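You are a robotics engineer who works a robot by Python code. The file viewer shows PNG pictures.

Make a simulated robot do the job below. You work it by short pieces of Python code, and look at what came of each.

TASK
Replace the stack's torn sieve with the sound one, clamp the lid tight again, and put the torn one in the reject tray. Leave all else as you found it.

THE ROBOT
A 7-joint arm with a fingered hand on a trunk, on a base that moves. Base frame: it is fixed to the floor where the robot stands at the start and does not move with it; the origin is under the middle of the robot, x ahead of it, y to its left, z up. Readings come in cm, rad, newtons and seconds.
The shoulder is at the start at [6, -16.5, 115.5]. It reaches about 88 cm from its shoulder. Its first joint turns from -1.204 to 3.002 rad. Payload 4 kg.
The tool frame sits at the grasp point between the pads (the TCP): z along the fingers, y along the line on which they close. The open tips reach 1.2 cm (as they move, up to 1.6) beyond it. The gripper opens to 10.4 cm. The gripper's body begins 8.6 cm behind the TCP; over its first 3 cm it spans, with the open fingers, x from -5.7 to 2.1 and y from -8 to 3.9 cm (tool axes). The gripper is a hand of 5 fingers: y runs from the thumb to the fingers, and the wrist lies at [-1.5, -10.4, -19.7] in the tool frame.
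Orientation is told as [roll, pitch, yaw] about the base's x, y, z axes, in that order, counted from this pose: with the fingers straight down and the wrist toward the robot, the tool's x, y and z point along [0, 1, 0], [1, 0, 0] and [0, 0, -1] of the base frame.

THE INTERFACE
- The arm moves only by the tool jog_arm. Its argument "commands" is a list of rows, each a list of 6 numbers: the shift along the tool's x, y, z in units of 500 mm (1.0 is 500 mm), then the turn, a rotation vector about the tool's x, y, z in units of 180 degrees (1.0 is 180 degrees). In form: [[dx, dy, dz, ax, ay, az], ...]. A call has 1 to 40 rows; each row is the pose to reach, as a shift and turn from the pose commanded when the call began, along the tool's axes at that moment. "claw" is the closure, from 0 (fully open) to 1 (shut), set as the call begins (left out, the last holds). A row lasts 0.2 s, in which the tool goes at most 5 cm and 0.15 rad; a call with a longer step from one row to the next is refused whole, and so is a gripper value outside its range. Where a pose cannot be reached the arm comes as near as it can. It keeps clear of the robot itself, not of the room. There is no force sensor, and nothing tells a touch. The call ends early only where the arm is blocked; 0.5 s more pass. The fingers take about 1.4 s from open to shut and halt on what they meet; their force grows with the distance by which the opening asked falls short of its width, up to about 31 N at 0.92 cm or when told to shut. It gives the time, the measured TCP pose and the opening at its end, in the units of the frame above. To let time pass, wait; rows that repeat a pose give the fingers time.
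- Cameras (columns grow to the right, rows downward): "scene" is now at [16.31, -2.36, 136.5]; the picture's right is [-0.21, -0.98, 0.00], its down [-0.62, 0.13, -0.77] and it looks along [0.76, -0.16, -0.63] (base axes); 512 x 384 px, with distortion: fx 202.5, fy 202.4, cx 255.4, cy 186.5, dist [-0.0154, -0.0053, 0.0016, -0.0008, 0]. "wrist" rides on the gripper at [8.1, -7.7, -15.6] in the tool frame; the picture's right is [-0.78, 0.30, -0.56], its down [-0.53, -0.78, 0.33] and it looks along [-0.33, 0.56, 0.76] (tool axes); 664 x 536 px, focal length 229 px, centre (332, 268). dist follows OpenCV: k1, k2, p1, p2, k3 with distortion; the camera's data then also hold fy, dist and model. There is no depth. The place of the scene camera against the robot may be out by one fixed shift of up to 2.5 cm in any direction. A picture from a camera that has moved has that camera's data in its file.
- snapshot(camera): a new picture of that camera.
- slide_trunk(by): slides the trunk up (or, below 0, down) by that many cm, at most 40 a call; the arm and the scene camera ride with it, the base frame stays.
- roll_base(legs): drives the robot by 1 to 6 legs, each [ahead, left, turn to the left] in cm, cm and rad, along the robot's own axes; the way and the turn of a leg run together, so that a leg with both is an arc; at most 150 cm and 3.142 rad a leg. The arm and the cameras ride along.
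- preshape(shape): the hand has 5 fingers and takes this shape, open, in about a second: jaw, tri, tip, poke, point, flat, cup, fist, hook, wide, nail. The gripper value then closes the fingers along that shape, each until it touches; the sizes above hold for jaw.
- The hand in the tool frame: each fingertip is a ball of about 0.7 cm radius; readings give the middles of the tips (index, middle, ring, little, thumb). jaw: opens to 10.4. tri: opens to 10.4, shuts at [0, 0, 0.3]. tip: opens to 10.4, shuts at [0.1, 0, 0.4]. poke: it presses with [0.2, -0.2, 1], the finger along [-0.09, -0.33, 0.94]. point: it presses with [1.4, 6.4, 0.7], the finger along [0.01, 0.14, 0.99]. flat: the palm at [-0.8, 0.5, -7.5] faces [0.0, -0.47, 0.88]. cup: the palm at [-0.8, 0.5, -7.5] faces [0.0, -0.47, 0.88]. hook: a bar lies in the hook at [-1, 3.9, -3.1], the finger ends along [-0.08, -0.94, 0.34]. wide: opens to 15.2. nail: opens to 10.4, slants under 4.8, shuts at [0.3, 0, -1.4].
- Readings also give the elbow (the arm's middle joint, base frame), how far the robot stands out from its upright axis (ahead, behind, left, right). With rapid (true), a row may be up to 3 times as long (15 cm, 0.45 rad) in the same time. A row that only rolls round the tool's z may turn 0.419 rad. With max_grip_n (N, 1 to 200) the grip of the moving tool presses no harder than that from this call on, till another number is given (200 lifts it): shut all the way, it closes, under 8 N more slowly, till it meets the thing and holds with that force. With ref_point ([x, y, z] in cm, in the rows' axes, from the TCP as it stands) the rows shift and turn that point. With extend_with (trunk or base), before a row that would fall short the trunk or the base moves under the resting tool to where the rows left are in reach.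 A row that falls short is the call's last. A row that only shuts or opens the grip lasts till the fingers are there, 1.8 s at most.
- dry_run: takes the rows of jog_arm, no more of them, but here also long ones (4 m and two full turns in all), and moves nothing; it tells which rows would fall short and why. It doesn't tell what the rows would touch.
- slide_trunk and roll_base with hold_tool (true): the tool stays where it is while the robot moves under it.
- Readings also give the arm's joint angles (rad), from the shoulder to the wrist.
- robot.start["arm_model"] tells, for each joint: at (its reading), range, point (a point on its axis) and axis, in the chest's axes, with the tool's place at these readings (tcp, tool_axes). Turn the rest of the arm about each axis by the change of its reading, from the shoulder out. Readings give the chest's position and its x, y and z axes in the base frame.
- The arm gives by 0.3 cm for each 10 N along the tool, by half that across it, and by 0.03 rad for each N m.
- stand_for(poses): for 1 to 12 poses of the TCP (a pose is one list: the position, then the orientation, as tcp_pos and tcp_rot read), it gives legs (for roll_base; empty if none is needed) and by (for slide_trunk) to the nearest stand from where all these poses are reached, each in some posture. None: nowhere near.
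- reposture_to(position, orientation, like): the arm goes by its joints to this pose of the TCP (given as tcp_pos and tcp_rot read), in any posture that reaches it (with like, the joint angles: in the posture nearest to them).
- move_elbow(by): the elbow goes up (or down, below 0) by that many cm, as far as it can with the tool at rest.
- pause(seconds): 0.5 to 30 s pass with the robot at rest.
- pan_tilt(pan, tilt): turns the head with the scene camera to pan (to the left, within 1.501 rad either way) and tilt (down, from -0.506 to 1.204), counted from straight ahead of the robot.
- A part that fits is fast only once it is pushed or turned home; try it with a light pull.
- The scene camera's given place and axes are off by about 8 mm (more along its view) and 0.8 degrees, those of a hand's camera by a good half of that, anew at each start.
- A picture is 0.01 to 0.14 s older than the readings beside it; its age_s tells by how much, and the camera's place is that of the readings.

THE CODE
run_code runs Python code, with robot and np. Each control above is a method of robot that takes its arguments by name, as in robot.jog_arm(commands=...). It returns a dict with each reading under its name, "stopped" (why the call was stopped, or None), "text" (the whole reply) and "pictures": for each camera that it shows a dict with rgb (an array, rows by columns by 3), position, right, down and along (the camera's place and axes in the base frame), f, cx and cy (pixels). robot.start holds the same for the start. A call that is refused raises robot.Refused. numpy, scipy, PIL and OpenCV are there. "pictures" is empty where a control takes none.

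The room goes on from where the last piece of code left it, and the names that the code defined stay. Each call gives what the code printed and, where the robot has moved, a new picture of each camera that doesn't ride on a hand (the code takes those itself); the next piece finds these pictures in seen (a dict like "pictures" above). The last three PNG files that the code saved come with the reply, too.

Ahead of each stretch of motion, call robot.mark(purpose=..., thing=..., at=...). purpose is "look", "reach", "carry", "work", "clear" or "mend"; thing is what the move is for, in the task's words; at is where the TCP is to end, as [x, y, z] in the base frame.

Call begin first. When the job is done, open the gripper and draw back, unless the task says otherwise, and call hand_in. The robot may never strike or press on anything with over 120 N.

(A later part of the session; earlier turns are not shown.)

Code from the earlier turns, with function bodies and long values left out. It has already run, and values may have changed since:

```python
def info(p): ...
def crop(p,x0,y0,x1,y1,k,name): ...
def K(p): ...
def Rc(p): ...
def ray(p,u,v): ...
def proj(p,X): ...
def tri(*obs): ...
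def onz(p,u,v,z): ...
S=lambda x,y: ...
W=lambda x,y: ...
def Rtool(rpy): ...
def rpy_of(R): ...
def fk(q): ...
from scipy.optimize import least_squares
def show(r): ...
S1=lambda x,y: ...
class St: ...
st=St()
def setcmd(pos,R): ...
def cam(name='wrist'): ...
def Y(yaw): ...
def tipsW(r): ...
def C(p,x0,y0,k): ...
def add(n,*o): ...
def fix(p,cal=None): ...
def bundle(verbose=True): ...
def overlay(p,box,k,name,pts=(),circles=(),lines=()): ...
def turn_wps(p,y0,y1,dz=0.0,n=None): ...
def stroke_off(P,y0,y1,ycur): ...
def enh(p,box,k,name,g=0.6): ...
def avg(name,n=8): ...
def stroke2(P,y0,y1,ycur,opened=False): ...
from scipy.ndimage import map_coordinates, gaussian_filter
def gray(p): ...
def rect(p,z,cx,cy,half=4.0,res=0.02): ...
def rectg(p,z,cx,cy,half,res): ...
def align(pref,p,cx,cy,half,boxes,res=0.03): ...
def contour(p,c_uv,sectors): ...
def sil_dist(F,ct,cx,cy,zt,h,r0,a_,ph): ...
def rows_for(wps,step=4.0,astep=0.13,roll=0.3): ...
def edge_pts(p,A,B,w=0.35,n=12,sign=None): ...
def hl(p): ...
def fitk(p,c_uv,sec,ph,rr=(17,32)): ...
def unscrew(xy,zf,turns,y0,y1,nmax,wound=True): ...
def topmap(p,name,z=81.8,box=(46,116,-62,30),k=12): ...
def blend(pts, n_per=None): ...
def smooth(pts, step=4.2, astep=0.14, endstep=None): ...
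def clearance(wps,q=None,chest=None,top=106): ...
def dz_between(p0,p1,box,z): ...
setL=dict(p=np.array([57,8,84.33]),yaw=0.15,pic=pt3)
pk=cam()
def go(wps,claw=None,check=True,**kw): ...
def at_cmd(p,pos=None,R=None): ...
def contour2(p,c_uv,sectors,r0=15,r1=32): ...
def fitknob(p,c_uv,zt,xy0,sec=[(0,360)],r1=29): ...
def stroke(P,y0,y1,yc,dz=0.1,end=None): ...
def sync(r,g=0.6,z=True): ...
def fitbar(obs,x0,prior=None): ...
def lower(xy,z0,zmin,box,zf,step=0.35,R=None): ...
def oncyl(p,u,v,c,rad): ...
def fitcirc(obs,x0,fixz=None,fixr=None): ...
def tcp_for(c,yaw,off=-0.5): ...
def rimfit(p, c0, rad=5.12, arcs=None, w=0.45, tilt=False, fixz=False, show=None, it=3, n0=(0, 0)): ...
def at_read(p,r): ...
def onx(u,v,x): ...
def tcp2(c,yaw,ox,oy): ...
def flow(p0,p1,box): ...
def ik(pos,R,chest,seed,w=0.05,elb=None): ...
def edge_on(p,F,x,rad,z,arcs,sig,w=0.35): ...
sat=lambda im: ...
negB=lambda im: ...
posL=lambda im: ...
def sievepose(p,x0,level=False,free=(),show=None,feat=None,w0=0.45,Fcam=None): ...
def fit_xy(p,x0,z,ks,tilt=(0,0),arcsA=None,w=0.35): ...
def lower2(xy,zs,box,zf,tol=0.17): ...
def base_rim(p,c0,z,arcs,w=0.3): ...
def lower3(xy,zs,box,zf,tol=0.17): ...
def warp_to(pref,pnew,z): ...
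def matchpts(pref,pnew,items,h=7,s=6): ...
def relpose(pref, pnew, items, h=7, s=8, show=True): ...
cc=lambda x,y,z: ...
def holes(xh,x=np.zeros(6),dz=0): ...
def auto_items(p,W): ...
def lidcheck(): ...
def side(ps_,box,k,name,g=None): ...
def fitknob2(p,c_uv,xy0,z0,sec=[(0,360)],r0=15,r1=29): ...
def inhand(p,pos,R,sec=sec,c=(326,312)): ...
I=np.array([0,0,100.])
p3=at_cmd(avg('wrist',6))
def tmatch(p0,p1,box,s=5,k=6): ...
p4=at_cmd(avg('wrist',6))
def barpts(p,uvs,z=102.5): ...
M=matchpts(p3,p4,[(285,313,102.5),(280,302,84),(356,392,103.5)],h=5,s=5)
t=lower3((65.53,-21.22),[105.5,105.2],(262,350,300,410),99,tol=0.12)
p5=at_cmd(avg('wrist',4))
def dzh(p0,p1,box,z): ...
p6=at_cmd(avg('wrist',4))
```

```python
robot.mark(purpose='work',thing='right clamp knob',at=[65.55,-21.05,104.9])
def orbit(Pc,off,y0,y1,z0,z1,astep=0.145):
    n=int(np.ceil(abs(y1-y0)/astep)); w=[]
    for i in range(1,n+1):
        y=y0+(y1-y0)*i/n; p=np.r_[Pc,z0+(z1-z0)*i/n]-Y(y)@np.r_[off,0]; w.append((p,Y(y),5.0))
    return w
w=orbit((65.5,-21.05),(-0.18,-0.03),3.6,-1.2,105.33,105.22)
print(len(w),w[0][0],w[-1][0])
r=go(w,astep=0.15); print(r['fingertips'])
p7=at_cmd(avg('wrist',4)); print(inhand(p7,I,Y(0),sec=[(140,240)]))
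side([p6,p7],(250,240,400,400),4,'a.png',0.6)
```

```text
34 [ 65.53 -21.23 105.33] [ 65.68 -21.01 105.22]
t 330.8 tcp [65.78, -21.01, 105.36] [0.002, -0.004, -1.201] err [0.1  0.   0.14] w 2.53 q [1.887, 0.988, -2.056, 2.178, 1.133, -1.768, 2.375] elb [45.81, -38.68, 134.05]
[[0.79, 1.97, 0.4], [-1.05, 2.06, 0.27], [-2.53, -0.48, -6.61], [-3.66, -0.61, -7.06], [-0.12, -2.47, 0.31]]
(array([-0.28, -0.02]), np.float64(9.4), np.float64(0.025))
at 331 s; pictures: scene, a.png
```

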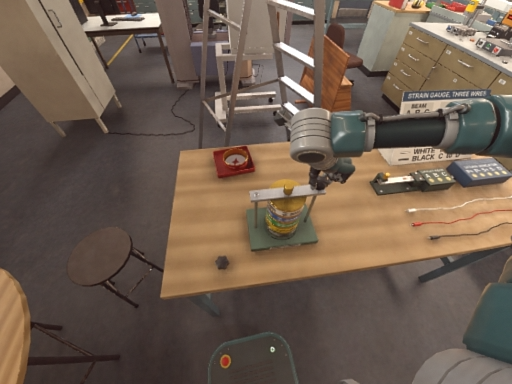

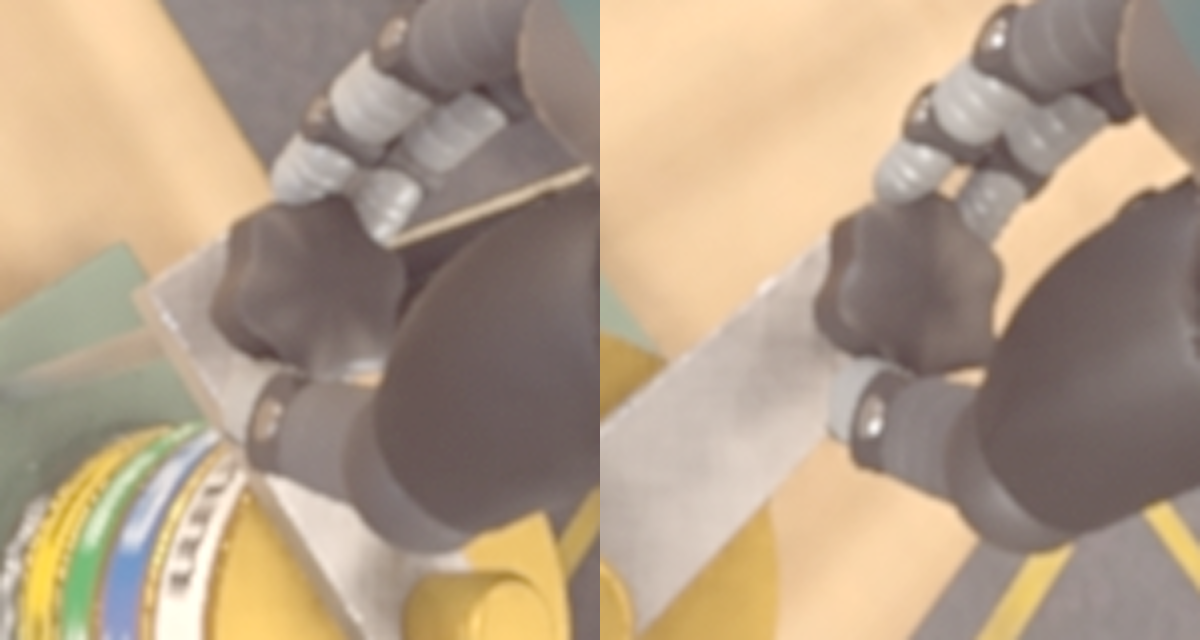

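```python
Pn=st.p.copy()
r=go([([Pn[0],Pn[1],105.9],None,0.4)],check=False)
p8=at_cmd(avg('wrist',4))
print(dzh(p7,p8,(348,378,396,405),104.5),'knob',tmatch(p7,p8,(303,296,318,326)))
side([p7,p8],(220,240,400,440),3.5,'a.png',0.6)
```

```text
t 331.5 tcp [65.69, -21.04, 105.42] [-0.005, 0.0, -1.202] err [ 0.01 -0.03 -0.48] w 2.51 q [1.888, 0.988, -2.051, 2.18, 1.143, -1.773, 2.374] elb [45.96, -38.92, 133.82]
(np.float64(0.42), array([-3.5 , -0.17]), 0.97) knob (array([-0.67,  0.  ]), 1.0)
at 332 s; pictures: scene, a.png
```

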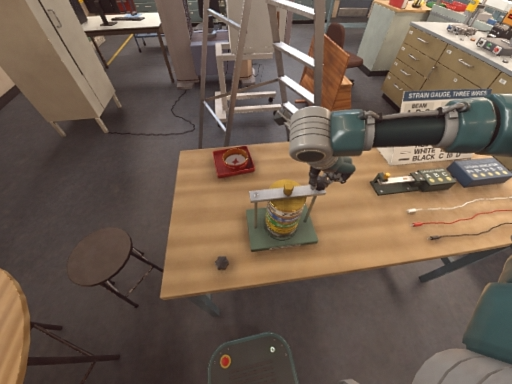

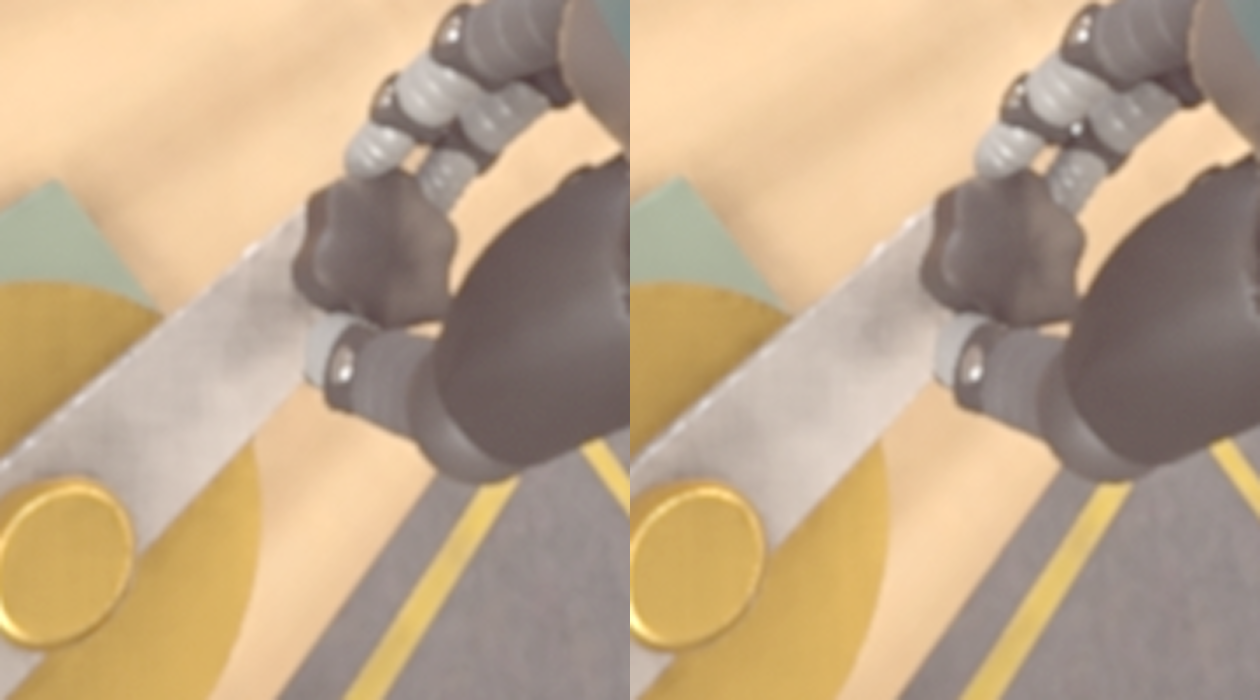

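```python
YH,YL=3.62,-1.616
w=[([65.68,-21.02,105.35],Y(-1.2),0.6)]+orbit((65.5,-21.05),(-0.18,-0.03),-1.2,YL,105.35,105.35)
r=go(w,astep=0.15)
def stroke2(xy,z,yc,y0,y1,dz=-0.1,tag=''):
    P=np.array([xy[0],xy[1],z])
    go([(st.p.copy(),None)]*2+[(P,None)],claw=0.42,quiet=True,check=False)
    go(turn_wps(P,yc,y0),roll=0.4,quiet=True); st.po=at_cmd(cam())
    go([(P,None)],claw=1.0,quiet=True); st.pg=at_cmd(cam()); g=st.r
    Q=P+[0,0,dz]
    r=go([(Q,None)]+turn_wps(Q,y0,y1),roll=0.3,quiet=True); st.pe=at_cmd(cam())
    print(tag,'grip',g['tcp_pos'],g['grip_width'],'end',r['tcp_pos'],r['tcp_rot'],r['grip_width'],r['stopped'],'q',r['joint angles'])
    print('  in hand: open',inhand(st.po,I,Y(0),sec=[(140,240)]),'grip',inhand(st.pg,I,Y(0),sec=[(140,240)]),'end',inhand(st.pe,I,Y(0),sec=[(140,240)]))
    return r
r=stroke2((65.5,-21.03),105.35,YL,YH,YL,tag='R2')
side([st.po,st.pg,st.pe],(280,250,390,380),4,'a.png',0.6)
```

```text
t 332.7 tcp [65.6, -21.26, 105.33] [0.002, -0.003, -1.616] err [-0.08 -0.17 -0.02] w 2.51 q [1.841, 0.897, -2.009, 2.032, 1.351, -1.89, 2.709] elb [48.49, -36.59, 133.62]
R2 grip [65.5, -21.0, 105.18] 2.78 end [65.42, -21.07, 105.21] [-0.001, -0.003, -1.619] 2.65 None q [1.819, 0.908, -1.976, 2.037, 1.347, -1.911, 2.707]
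  in hand: open (array([-0.1 , -0.02]), np.float64(11.0), np.float64(0.017)) grip (array([-0.13,  0.05]), np.float64(10.7), np.float64(0.02)) end (array([-0.02,  0.05]), np.float64(10.3), np.float64(0.021))
at 345 s; pictures: scene, a.png
```

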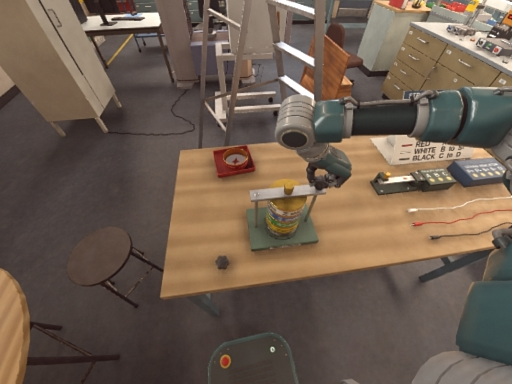

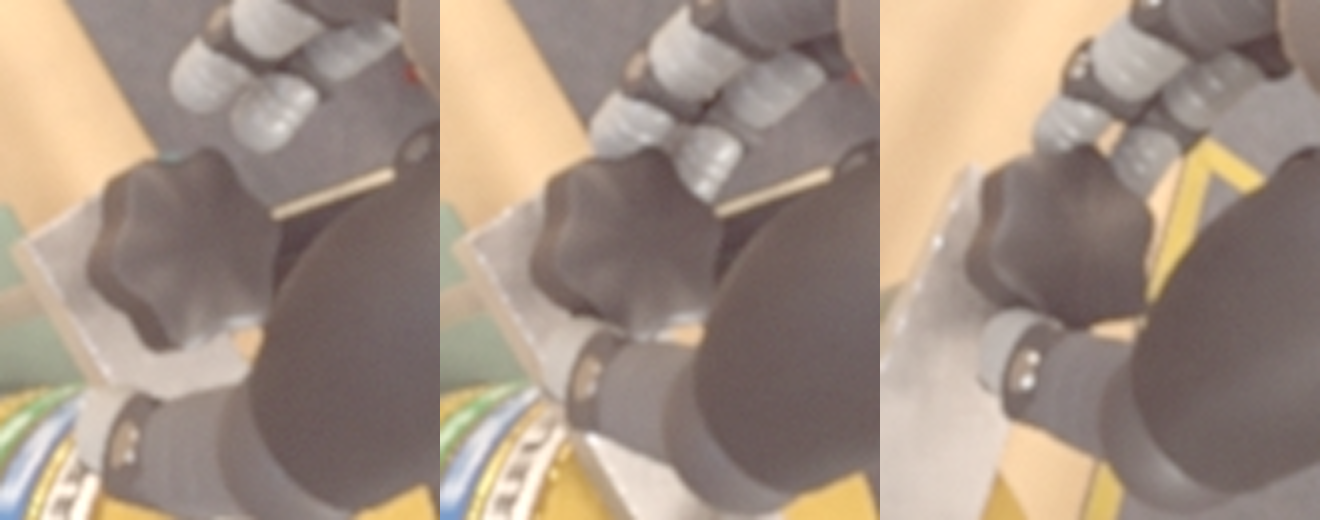

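```python
r=stroke2((65.5,-21.03),105.22,YL,YH,YL,tag='R3'); e3=st.pe
r=stroke2((65.5,-21.03),105.1,YL,YH,YL,tag='R4'); e4=st.pe
side([st.po,st.pg,st.pe],(280,250,390,380),4,'a.png',0.6)
sc=avg('scene',6); crop(sc,235,165,345,255,9,'b.png')
```

```text
R3 grip [65.51, -21.02, 105.19] 2.61 end [65.59, -21.07, 105.17] [-0.002, 0.0, -1.619] 2.54 None q [1.82, 0.902, -1.984, 2.032, 1.347, -1.904, 2.707]
  in hand: open (array([-0.09,  0.01]), np.float64(12.2), np.float64(0.024)) grip (array([-0.18,  0.02]), np.float64(7.1), np.float64(0.024)) end (array([-0.07,  0.01]), np.float64(6.7), np.float64(0.027))
R4 grip [65.42, -21.01, 105.03] 2.72 end [65.54, -21.03, 105.12] [0.001, -0.003, -1.617] 2.54 None q [1.801, 0.908, -1.969, 2.037, 1.335, -1.913, 2.712]
  in hand: open (array([-0.16, -0.12]), np.float64(6.9), np.float64(0.021)) grip (array([-0.16,  0.  ]), np.float64(6.8), np.float64(0.017)) end (array([-0.04, -0.01]), np.float64(2.3), np.float64(0.035))
at 370 s; pictures: scene, a.png, b.png
```

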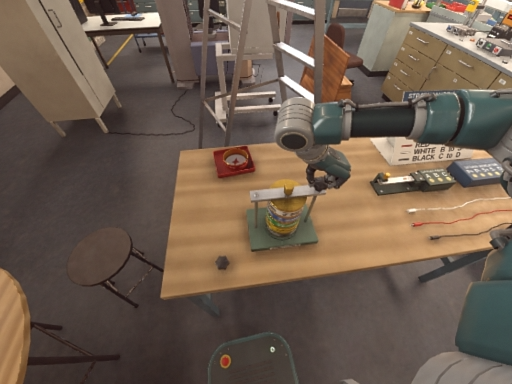

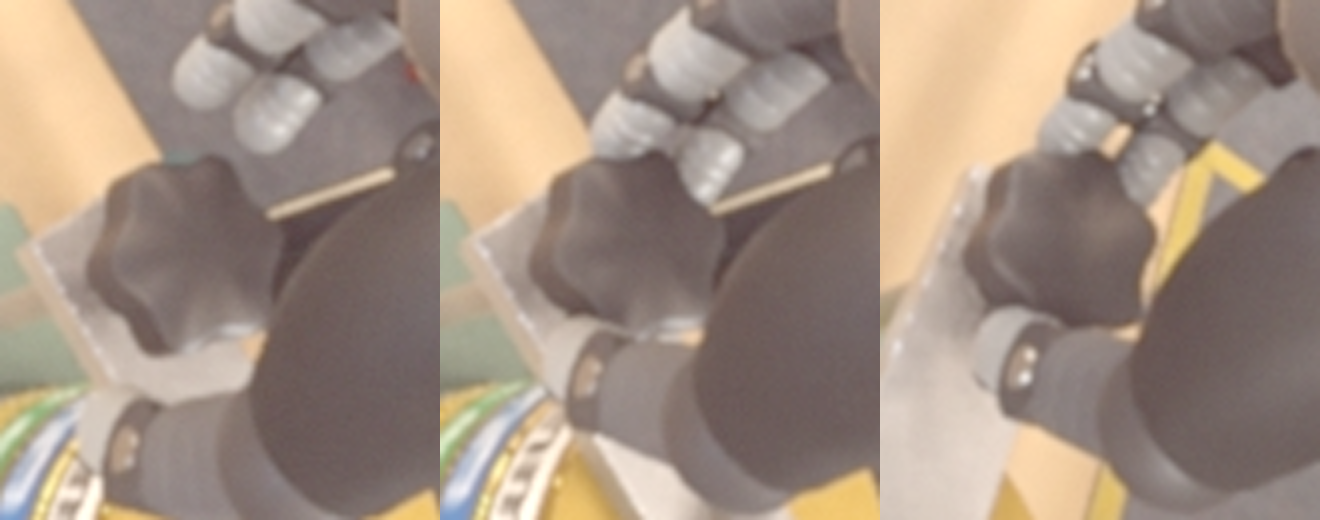

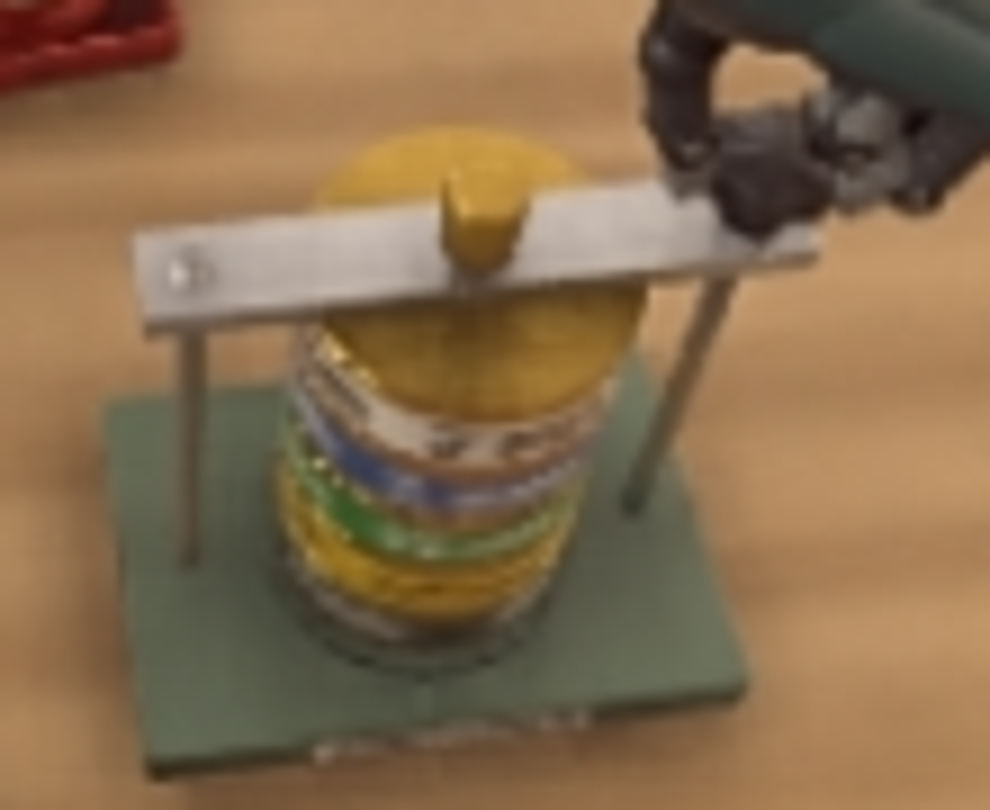

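```python
r=stroke2((65.5,-21.03),105.0,YL,3.5,0.0,tag='R5')
side([st.po,st.pg,st.pe],(280,250,390,380),4,'a.png',0.6)
sc2=avg('scene',6); side([sc,sc2],(240,170,335,250),7,'b.png'); print(tmatch(sc,sc2,(247,187,264,204)))
```

```text
R5 grip [65.44, -21.02, 104.97] 2.68 end [65.61, -21.16, 105.02] [0.006, -0.003, -0.001] 2.56 None q [1.841, 1.449, -1.993, 2.297, 0.935, -1.042, 1.045]
  in hand: open (array([-0.07, -0.06]), np.float64(9.7), np.float64(0.02)) grip (array([-0.11,  0.  ]), np.float64(11.2), np.float64(0.018)) end (array([0.05, 0.07]), np.float64(7.2), np.float64(0.017))
(array([-0.17,  0.17]), 0.98)
at 382 s; pictures: scene, a.png, b.png
```

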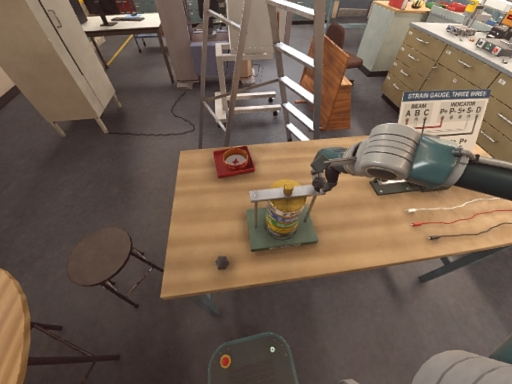

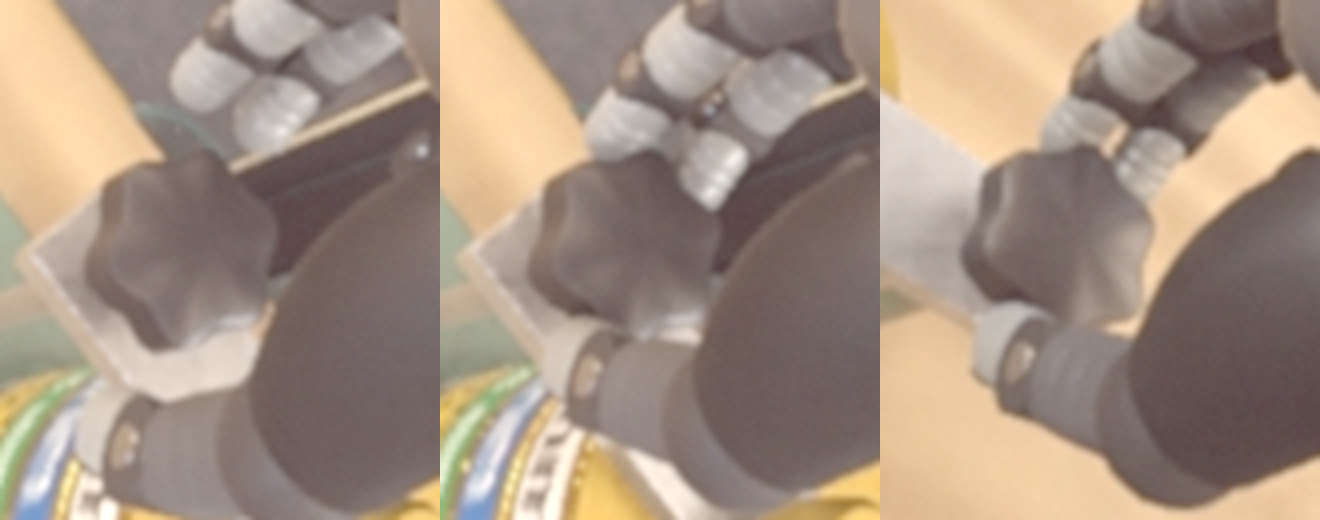

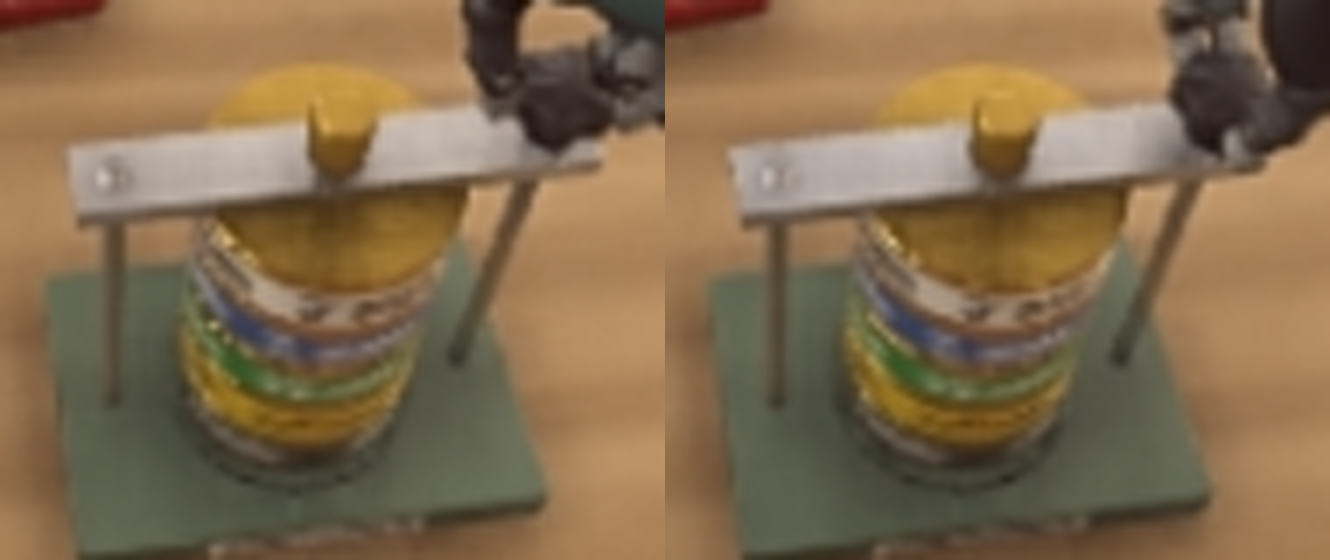

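```python
def tighten(y,ymin,ph0,step=0.28,lim=9):
    P=st.p.copy(); pics=[]
    while y-step>=ymin-1e-6:
        y-=step
        r=go([(P,Y(y+step/2)),(P,Y(y))],roll=0.3,quiet=True,check=False); p=at_cmd(avg('wrist',2)); pics.append(p)
        o,ph,e=inhand(p,I,Y(0),sec=[(140,240)]); lag=(r['tcp_rot'][2]-y+np.pi)%(2*np.pi)-np.pi
        print('yaw',round(y,2),'lag',round(lag,3),'pos',r['tcp_pos'],r['tcp_rot'][:2],'w',r['grip_width'],'knob',o,ph,e,r['stopped'])
        d=(ph-ph0+20)%60-20
        if r['stopped'] or d>lim or lag>0.02: break
    return y,pics
yR,pics=tighten(0.0,-1.7,7.2)
side(pics[-3:],(280,250,390,380),4,'a.png',0.6)
sc3=avg('scene',6); side([sc,sc3],(240,170,335,250),7,'b.png'); print(tmatch(sc,sc3,(247,187,264,204)))
```

```text
yaw -0.28 lag -0.004 pos [65.52, -21.08, 105.13] [0.008, -0.008] w 2.55 knob [-0.03  0.07] 9.0 0.023 None
yaw -0.56 lag 0.007 pos [65.64, -21.11, 104.98] [0.008, -0.005] w 2.54 knob [-0.1   0.09] 12.2 0.016 None
yaw -0.84 lag 0.001 pos [65.63, -21.12, 104.96] [0.009, -0.008] w 2.54 knob [-0.09  0.08] 12.0 0.021 None
yaw -1.12 lag 0.003 pos [65.56, -20.98, 105.2] [0.01, -0.005] w 2.53 knob [-0.15  0.07] 14.8 0.014 None
yaw -1.4 lag 0.006 pos [65.6, -21.02, 105.2] [0.004, 0.002] w 2.49 knob [-0.17  0.03] 15.6 0.016 None
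yaw -1.68 lag 0.001 pos [65.6, -21.03, 105.09] [0.005, -0.002] w 2.49 knob [-0.15  0.01] 14.7 0.018 None
(array([ 0.17, -0.33]), 0.98)
at 386 s; pictures: scene, a.png, b.png
```

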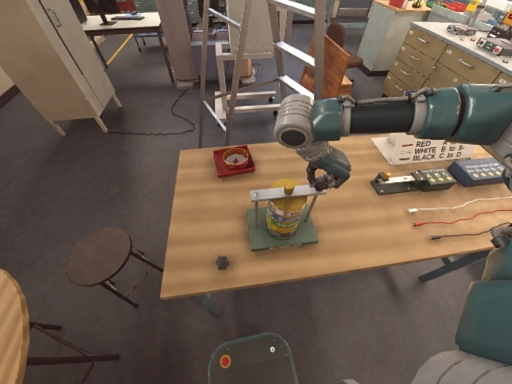

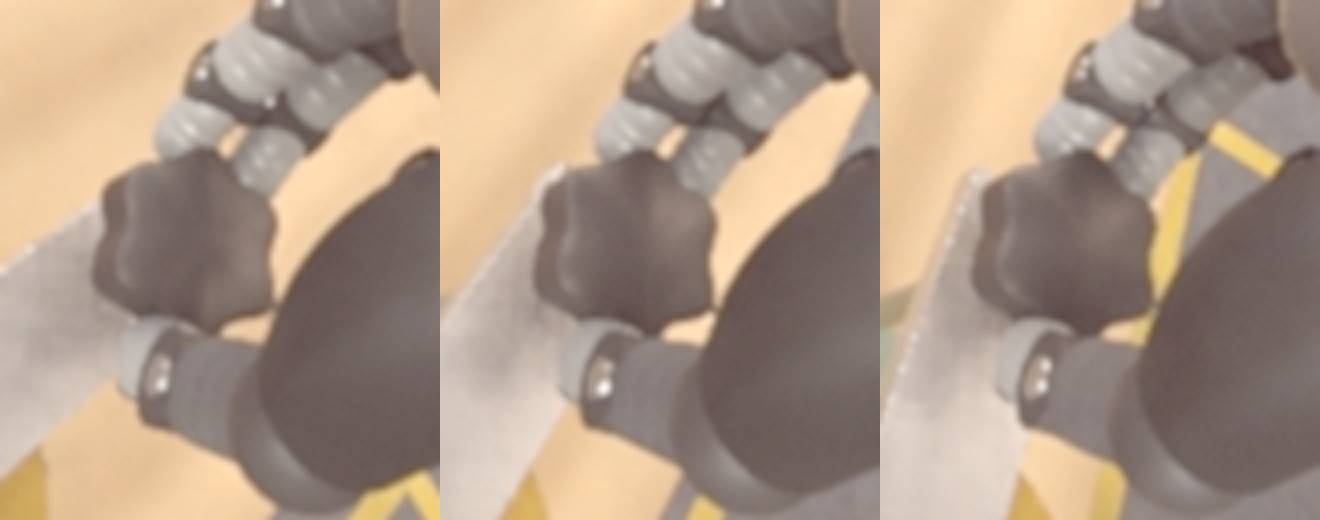

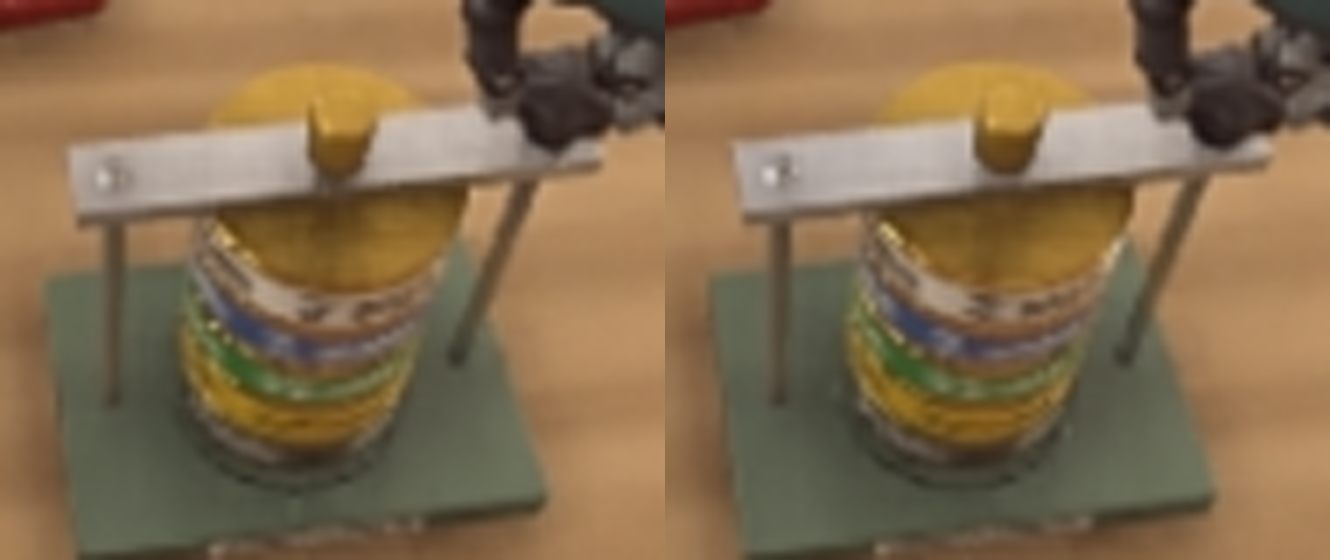

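```python
P=np.array([65.52,-21.03,104.92]); yc=yR
go([(st.p.copy(),None)]*2+[(P,None)],claw=0.42,quiet=True,check=False)
y0=yc+np.pi+0.07
go(turn_wps(P,yc,y0),roll=0.4); po=at_cmd(avg('wrist',6))
print(y0,inhand(po,I,Y(0),sec=[(140,240)]),fitknob2(po,(326,312),P[:2],105.2,sec=[(-70,30),(70,270)]))
crop(po,220,150,440,420,4.5,'a.png')
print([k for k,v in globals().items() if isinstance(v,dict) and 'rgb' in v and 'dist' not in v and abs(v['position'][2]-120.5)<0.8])
```

```text
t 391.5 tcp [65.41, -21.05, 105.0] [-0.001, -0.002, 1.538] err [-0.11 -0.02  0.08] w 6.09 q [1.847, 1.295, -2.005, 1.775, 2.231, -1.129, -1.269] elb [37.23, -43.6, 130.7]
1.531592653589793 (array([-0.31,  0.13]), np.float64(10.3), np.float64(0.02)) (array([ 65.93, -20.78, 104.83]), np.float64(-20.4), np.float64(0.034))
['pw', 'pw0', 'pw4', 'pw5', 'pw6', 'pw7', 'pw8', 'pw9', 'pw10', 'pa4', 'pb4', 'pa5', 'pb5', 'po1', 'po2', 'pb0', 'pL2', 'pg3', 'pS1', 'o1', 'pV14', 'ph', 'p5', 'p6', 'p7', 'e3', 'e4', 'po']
at 392 s; pictures: scene, a.png
```

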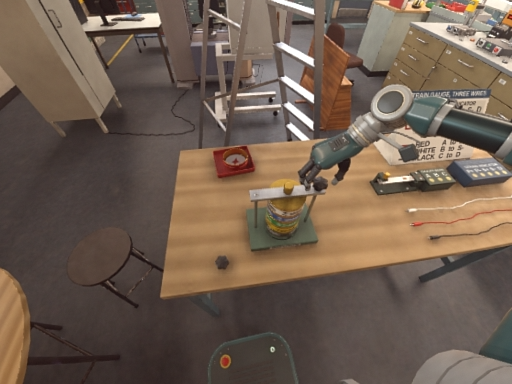

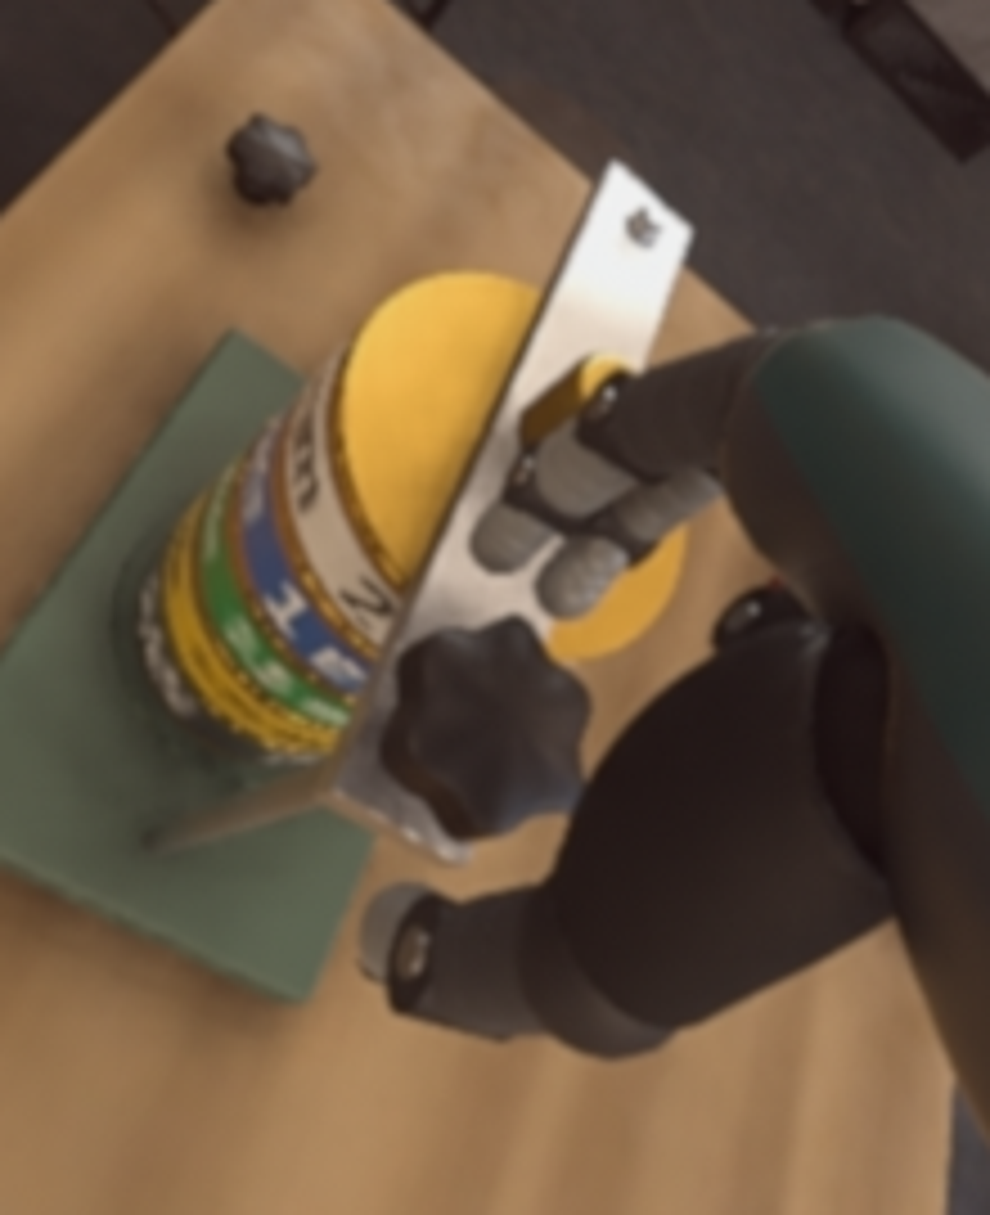

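```python
r=go([(P,None)],claw=1.0); pg5=at_cmd(avg('wrist',2)); o,ph0,e=inhand(pg5,I,Y(0),sec=[(140,240)]); print(o,ph0,e)
yR,pics=tighten(y0,-0.2,max(ph0,11),lim=10)
side([pg5]+pics[-2:],(280,250,390,380),4,'a.png',0.6)
sc4=avg('scene',6); side([sc,sc4],(240,170,335,250),7,'b.png'); print(tmatch(sc,sc4,(247,187,264,204)),tmatch(sc,sc4,(244,205,262,215)))
```

```text
t 393.6 tcp [65.27, -21.13, 104.88] [0.002, -0.004, 1.535] err [-0.25 -0.1  -0.04] w 2.69 q [1.843, 1.295, -2.005, 1.773, 2.232, -1.124, -1.267] elb [37.23, -43.6, 130.7]
[-0.4   0.18] 10.1 0.016
yaw 1.25 lag 0.004 pos [65.34, -20.96, 105.03] [-0.002, -0.003] w 2.63 knob [-0.39  0.21] 11.7 0.014 None
yaw 0.97 lag 0.007 pos [65.36, -20.91, 105.02] [0.007, -0.006] w 2.63 knob [-0.35  0.22] 11.5 0.017 None
yaw 0.69 lag 0.002 pos [65.35, -20.79, 104.93] [0.007, -0.005] w 2.66 knob [-0.38  0.18] 8.0 0.018 None
yaw 0.41 lag 0.002 pos [65.39, -20.74, 104.94] [0.0, -0.006] w 2.64 knob [-0.36  0.2 ] 10.2 0.015 None
yaw 0.13 lag 0.002 pos [65.39, -20.73, 104.93] [0.008, -0.001] w 2.64 knob [-0.35  0.19] 10.4 0.015 None
yaw -0.15 lag 0.006 pos [65.52, -20.85, 104.83] [0.008, -0.005] w 2.64 knob [-0.34  0.18] 10.8 0.013 None
(array([ 0.33, -1.  ]), 0.98) (array([ 0.17, -0.17]), 0.99)
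at 399 s; pictures: scene, a.png, b.png
```

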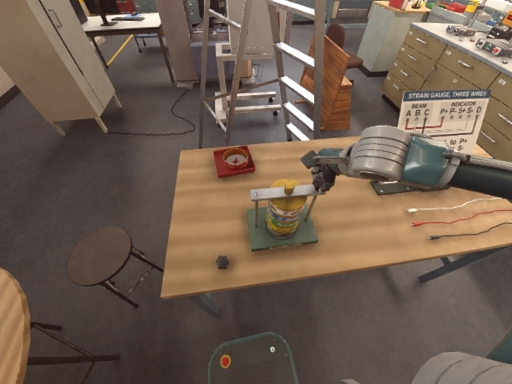

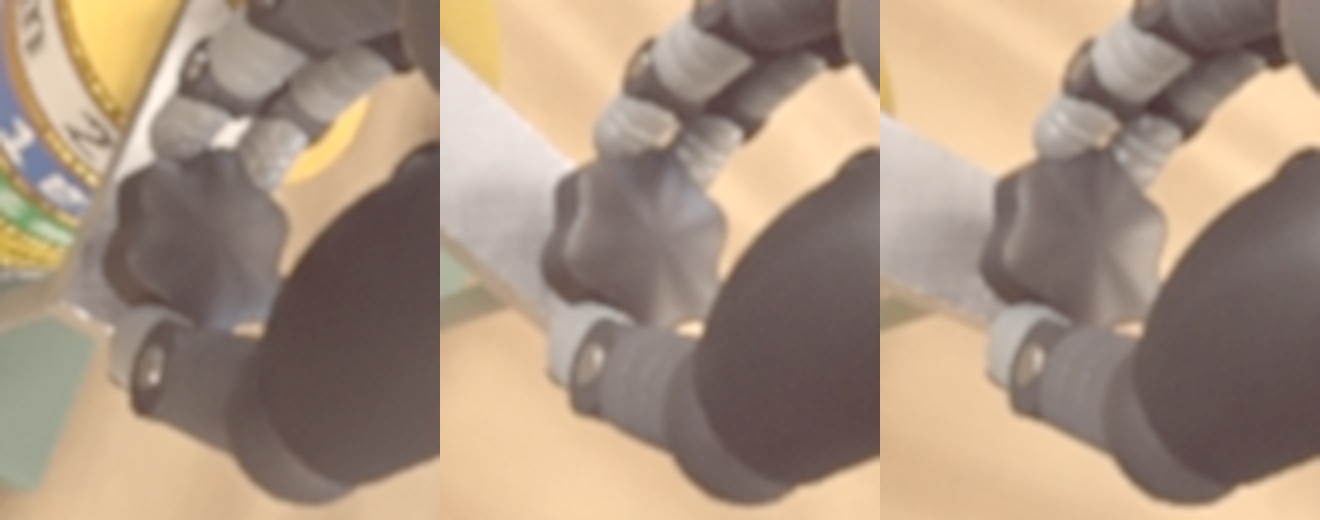

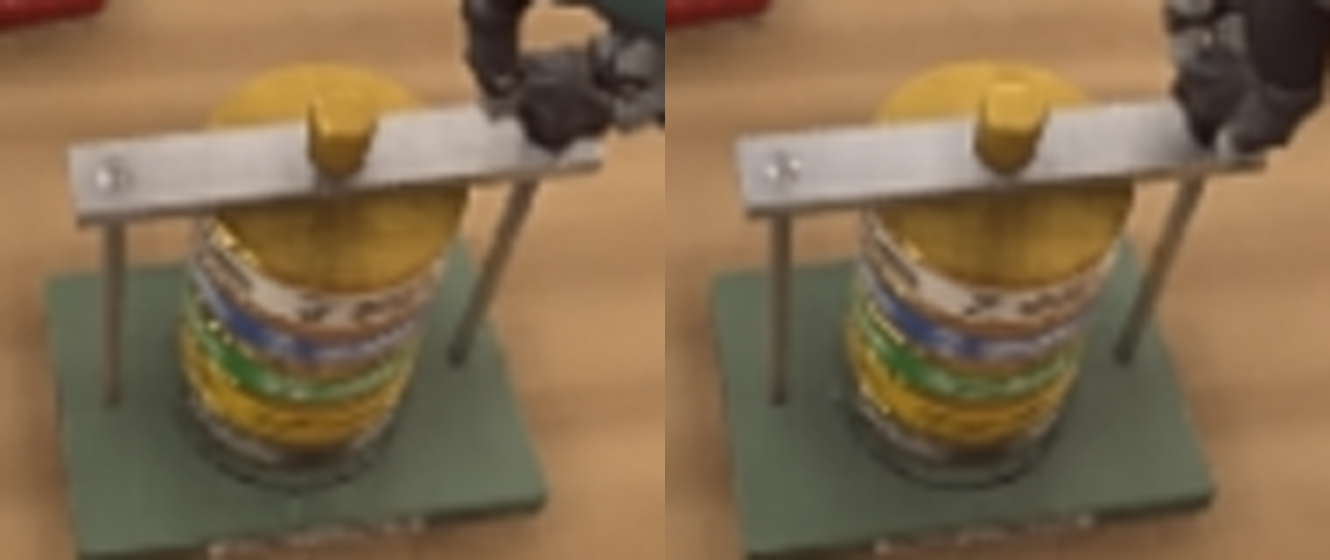

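```python
from scipy.ndimage import gaussian_filter
def shift(p0,p1,box):
    g0=gaussian_filter(p0['rgb'].astype(float),(0.7,0.7,0)); g1=gaussian_filter(p1['rgb'].astype(float),(0.7,0.7,0))
    v,u=np.mgrid[box[1]:box[3],box[0]:box[2]]; T=g0[v,u]
    sub=g1[box[1]-8:box[3]+8,box[0]-8:box[2]+8]
    def f(x): return np.concatenate([(x[2]*map_coordinates(sub[...,k],[v-box[1]+8+x[1],u-box[0]+8+x[0]],order=3)+x[3]-T[...,k]).ravel() for k in range(3)])
    return least_squares(f,[0,0,1,0]).x[:2]
def rise(p,ref=None):
    ref=ref or sc
    a=shift(ref,p,(246,187,268,204)); b=shift(ref,p,(243,205,254,216)); c_=shift(ref,p,(248,238,262,251)); k=shift(ref,p,(213,252,232,271))
    F=fix(ref); j=(proj(F,[66.5,-3,103.5])-proj(F,[66.5,-3,102.5]))[0]
    s0=(b+c_+k)/3
    return a.round(2),s0.round(2),round((a-s0)@j/(j@j),2)
for n,p in [('1410',sc2),('1500',sc3),('1596',sc4)]: print(n,rise(p))
F=fix(sc); print((proj(F,[66.5,-3,103.5])-proj(F,[66.5,-3,102.5]))[0])
```

```text
1410 (array([-0.28,  0.1 ]), array([-0.1, -0. ]), np.float64(-0.04))
1500 (array([ 0.21, -0.27]), array([ 0.04, -0.1 ]), np.float64(0.08))
1596 (array([ 0.3, -0.9]), array([ 0.26, -0.3 ]), np.float64(0.27))
[-0.01 -2.25]
at 399 s; pictures: none, as the robot has not moved
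```

```python
robot.mark(purpose='mend',thing='right clamp knob',at=[65.5,-21.0,104.95])
Q=st.p.copy()
r=go(turn_wps(Q,yR,2.36),roll=0.3); yR=2.36
p9=at_cmd(avg('wrist',4)); print(inhand(p9,I,Y(0),sec=[(140,240)]))
sc5=avg('scene',8); print(rise(sc5)); side([sc,sc5],(240,170,335,250),7,'b.png'); crop(p9,220,150,440,420,4.5,'a.png')
```

```text
t 401.0 tcp [65.35, -21.2, 105.0] [-0.002, 0.002, 2.353] err [-0.17 -0.17  0.08] w 2.54 q [1.744, 1.054, -1.909, 1.553, 2.267, -1.593, -1.922] elb [44.61, -40.03, 130.81]
(array([-0.01, -0.47]), np.float64(41.3), np.float64(0.053))
(array([-0.6 , -0.78]), array([-0.4 , -0.48]), np.float64(0.13))
at 401 s; pictures: scene, b.png, a.png
```

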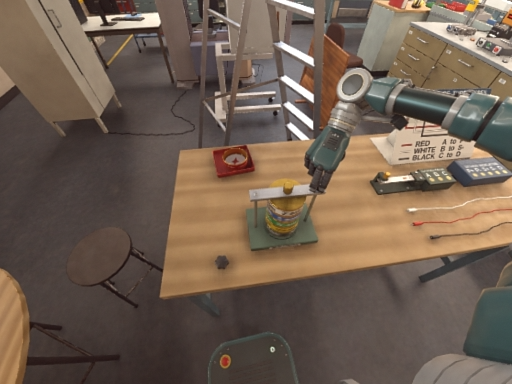

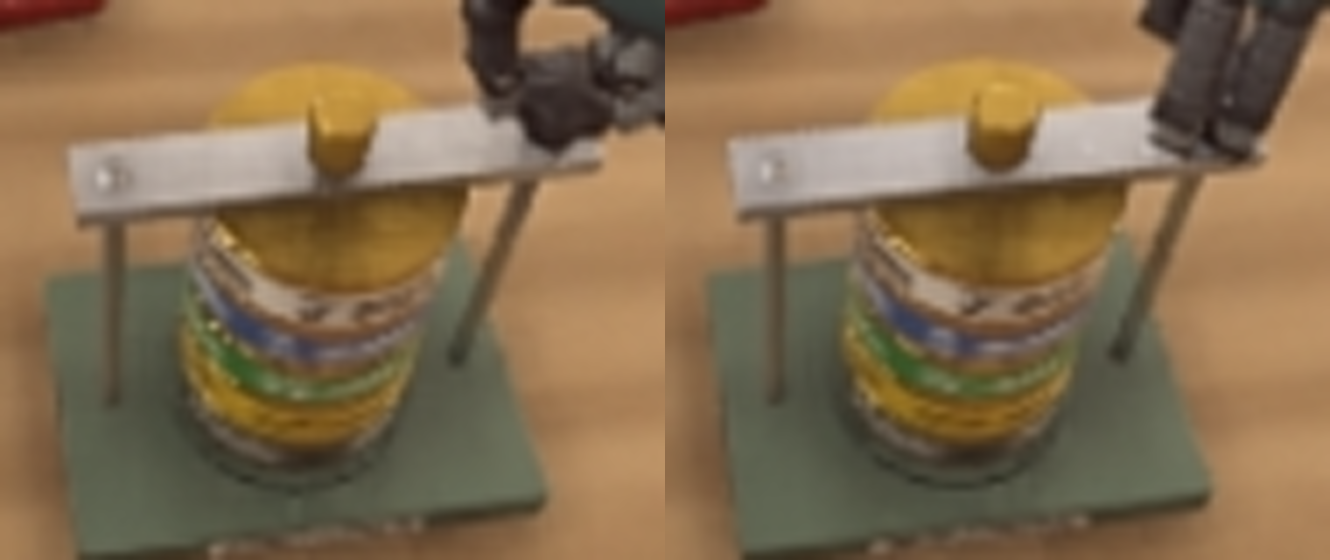

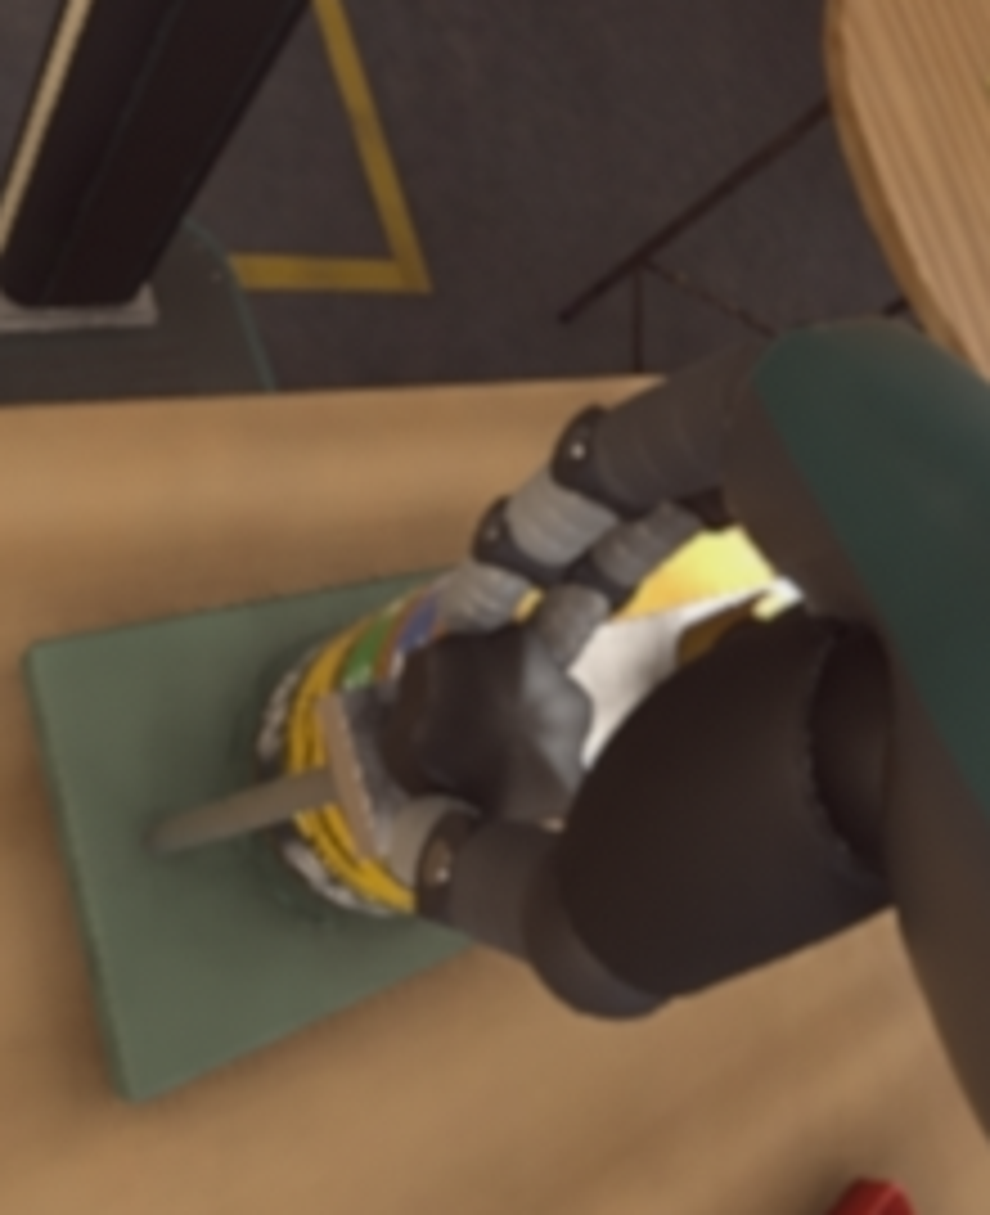

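```python
r=go(turn_wps(Q,yR,2.7),roll=0.3); yR=2.7
robot.mark(purpose='clear',thing='right clamp knob',at=[65.5,-21,108.5])
r=go([(Q,None)]*3,claw=0.42,check=False)
pRo=at_cmd(avg('wrist',4)); sc6=avg('scene',8); print(rise(sc6))
w=smooth([[*Q,2.7],[65.5,-21,109,2.6],[66,-10,109,1.7],[63.5,3,108,0.95],[58,8,100,0.4],[57,8,93,0.15],[57,8,87.3,0.15]])
print(len(w),robot.dry_run(commands=rows_for(w,4,0.15,0.3)[0])['text']); clearance(w,top=105.3)
print(fitknob(pRo,(326,312),105.15,(65.5,-21),sec=[(-70,30),(70,270)]))
crop(pRo,260,240,400,400,6,'a.png')
```

```text
t 401.8 tcp [65.45, -21.2, 105.18] [0.001, 0.002, 2.691] err [-0.07 -0.17  0.26] w 2.55 q [1.733, 0.967, -1.908, 1.52, 2.199, -1.74, -2.162] elb [47.15, -38.12, 131.03]
t 403.5 tcp [65.46, -20.96, 105.0] [0.0, 0.003, 2.7] err [-0.06  0.07  0.08] w 6.12 q [1.731, 0.965, -1.908, 1.522, 2.201, -1.74, -2.168] elb [47.15, -38.12, 131.03]
(array([-0.22, -0.43]), array([-0.15, -0.3 ]), np.float64(0.06))
20 every row is in reach
fingertips at the last pose, as now bent (base frame): [[60.5, 9.4, 86.9], [60.7, 7.7, 86.9], [56.6, 5.4, 92.8], [56.7, 4.1, 93.5], [53.2, 7.4, 87.0]]
min axis distance 14.1 at 19 ik err 0.01 joint margin 0.13 end q [ 1.28  0.4  -2.09  2.18  0.33 -1.45  1.95] elbow [ 56.76 -23.41 118.25]
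(array([ 65.71, -20.98]), np.float64(-15.4), np.float64(0.035))
at 404 s; pictures: scene, a.png
```

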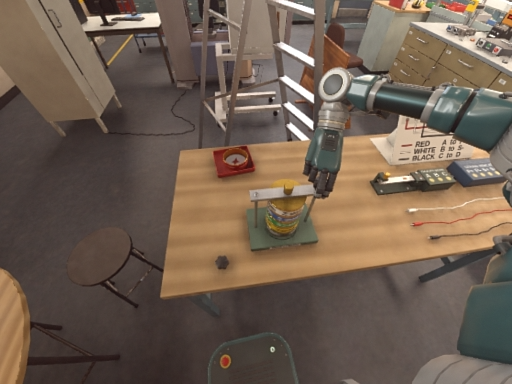

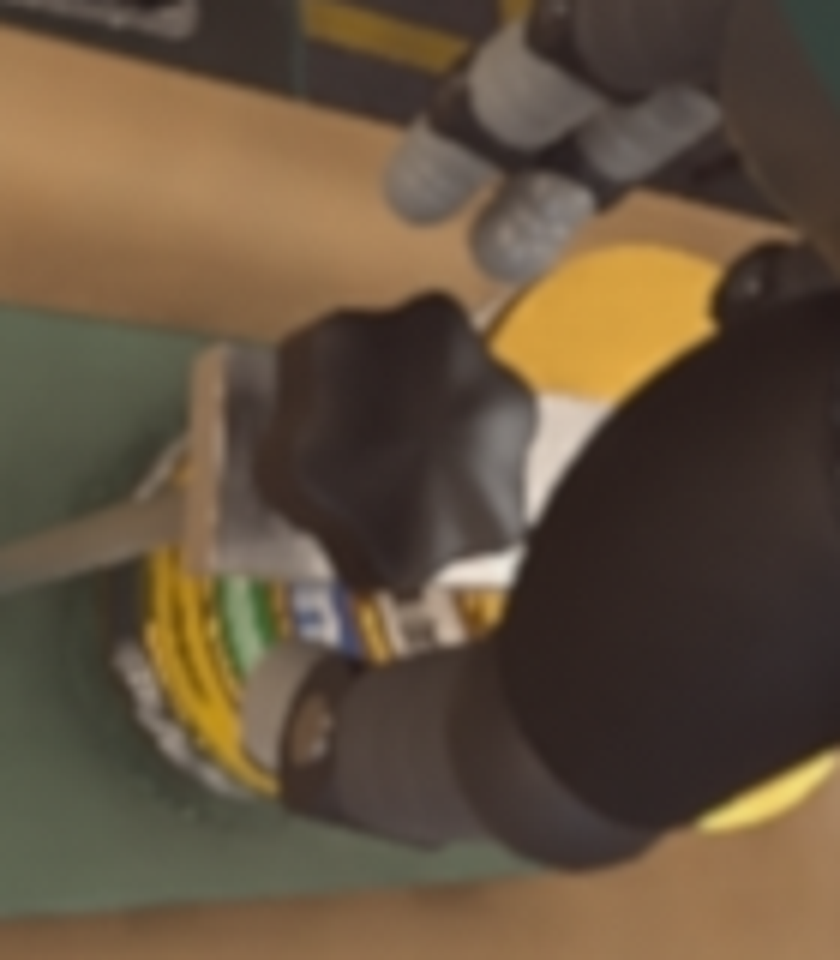

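```python
robot.mark(purpose='reach',thing='left clamp knob',at=[57,8,84.33])
r=go(w,astep=0.15)
pk3=at_cmd(avg('wrist',4)); pkc=at_cmd(pk,setL['p'],Y(setL['yaw']))
side([pk3,pk],(250,240,400,390),4,'a.png',0.6)
print(fitknob(pk3,(309,316),84.6,(57,8)),fitknob(pkc,(326,311),84.6,(57,8),sec=[(50,360)]))
print(fitknob2(pk3,(309,316),(57,8),84.7),fitknob2(pkc,(326,311),(57,8),84.7,sec=[(50,360)]))
```

```text
t 408.5 tcp [57.06, 8.13, 87.31] [0.004, 0.0, 0.158] err [0.06 0.13 0.01] w 6.06 q [1.34, 0.382, -2.147, 2.189, 0.347, -1.422, 2.009] elb [57.45, -22.0, 119.92]
(array([56.96,  7.83]), np.float64(-39.5), np.float64(0.03)) (array([57.05,  8.  ]), np.float64(-39.0), np.float64(0.031))
(array([57.05,  7.77, 84.42]), np.float64(-39.5), np.float64(0.031)) (array([57.11,  7.95, 84.48]), np.float64(20.9), np.float64(0.024))
at 409 s; pictures: scene, a.png
```

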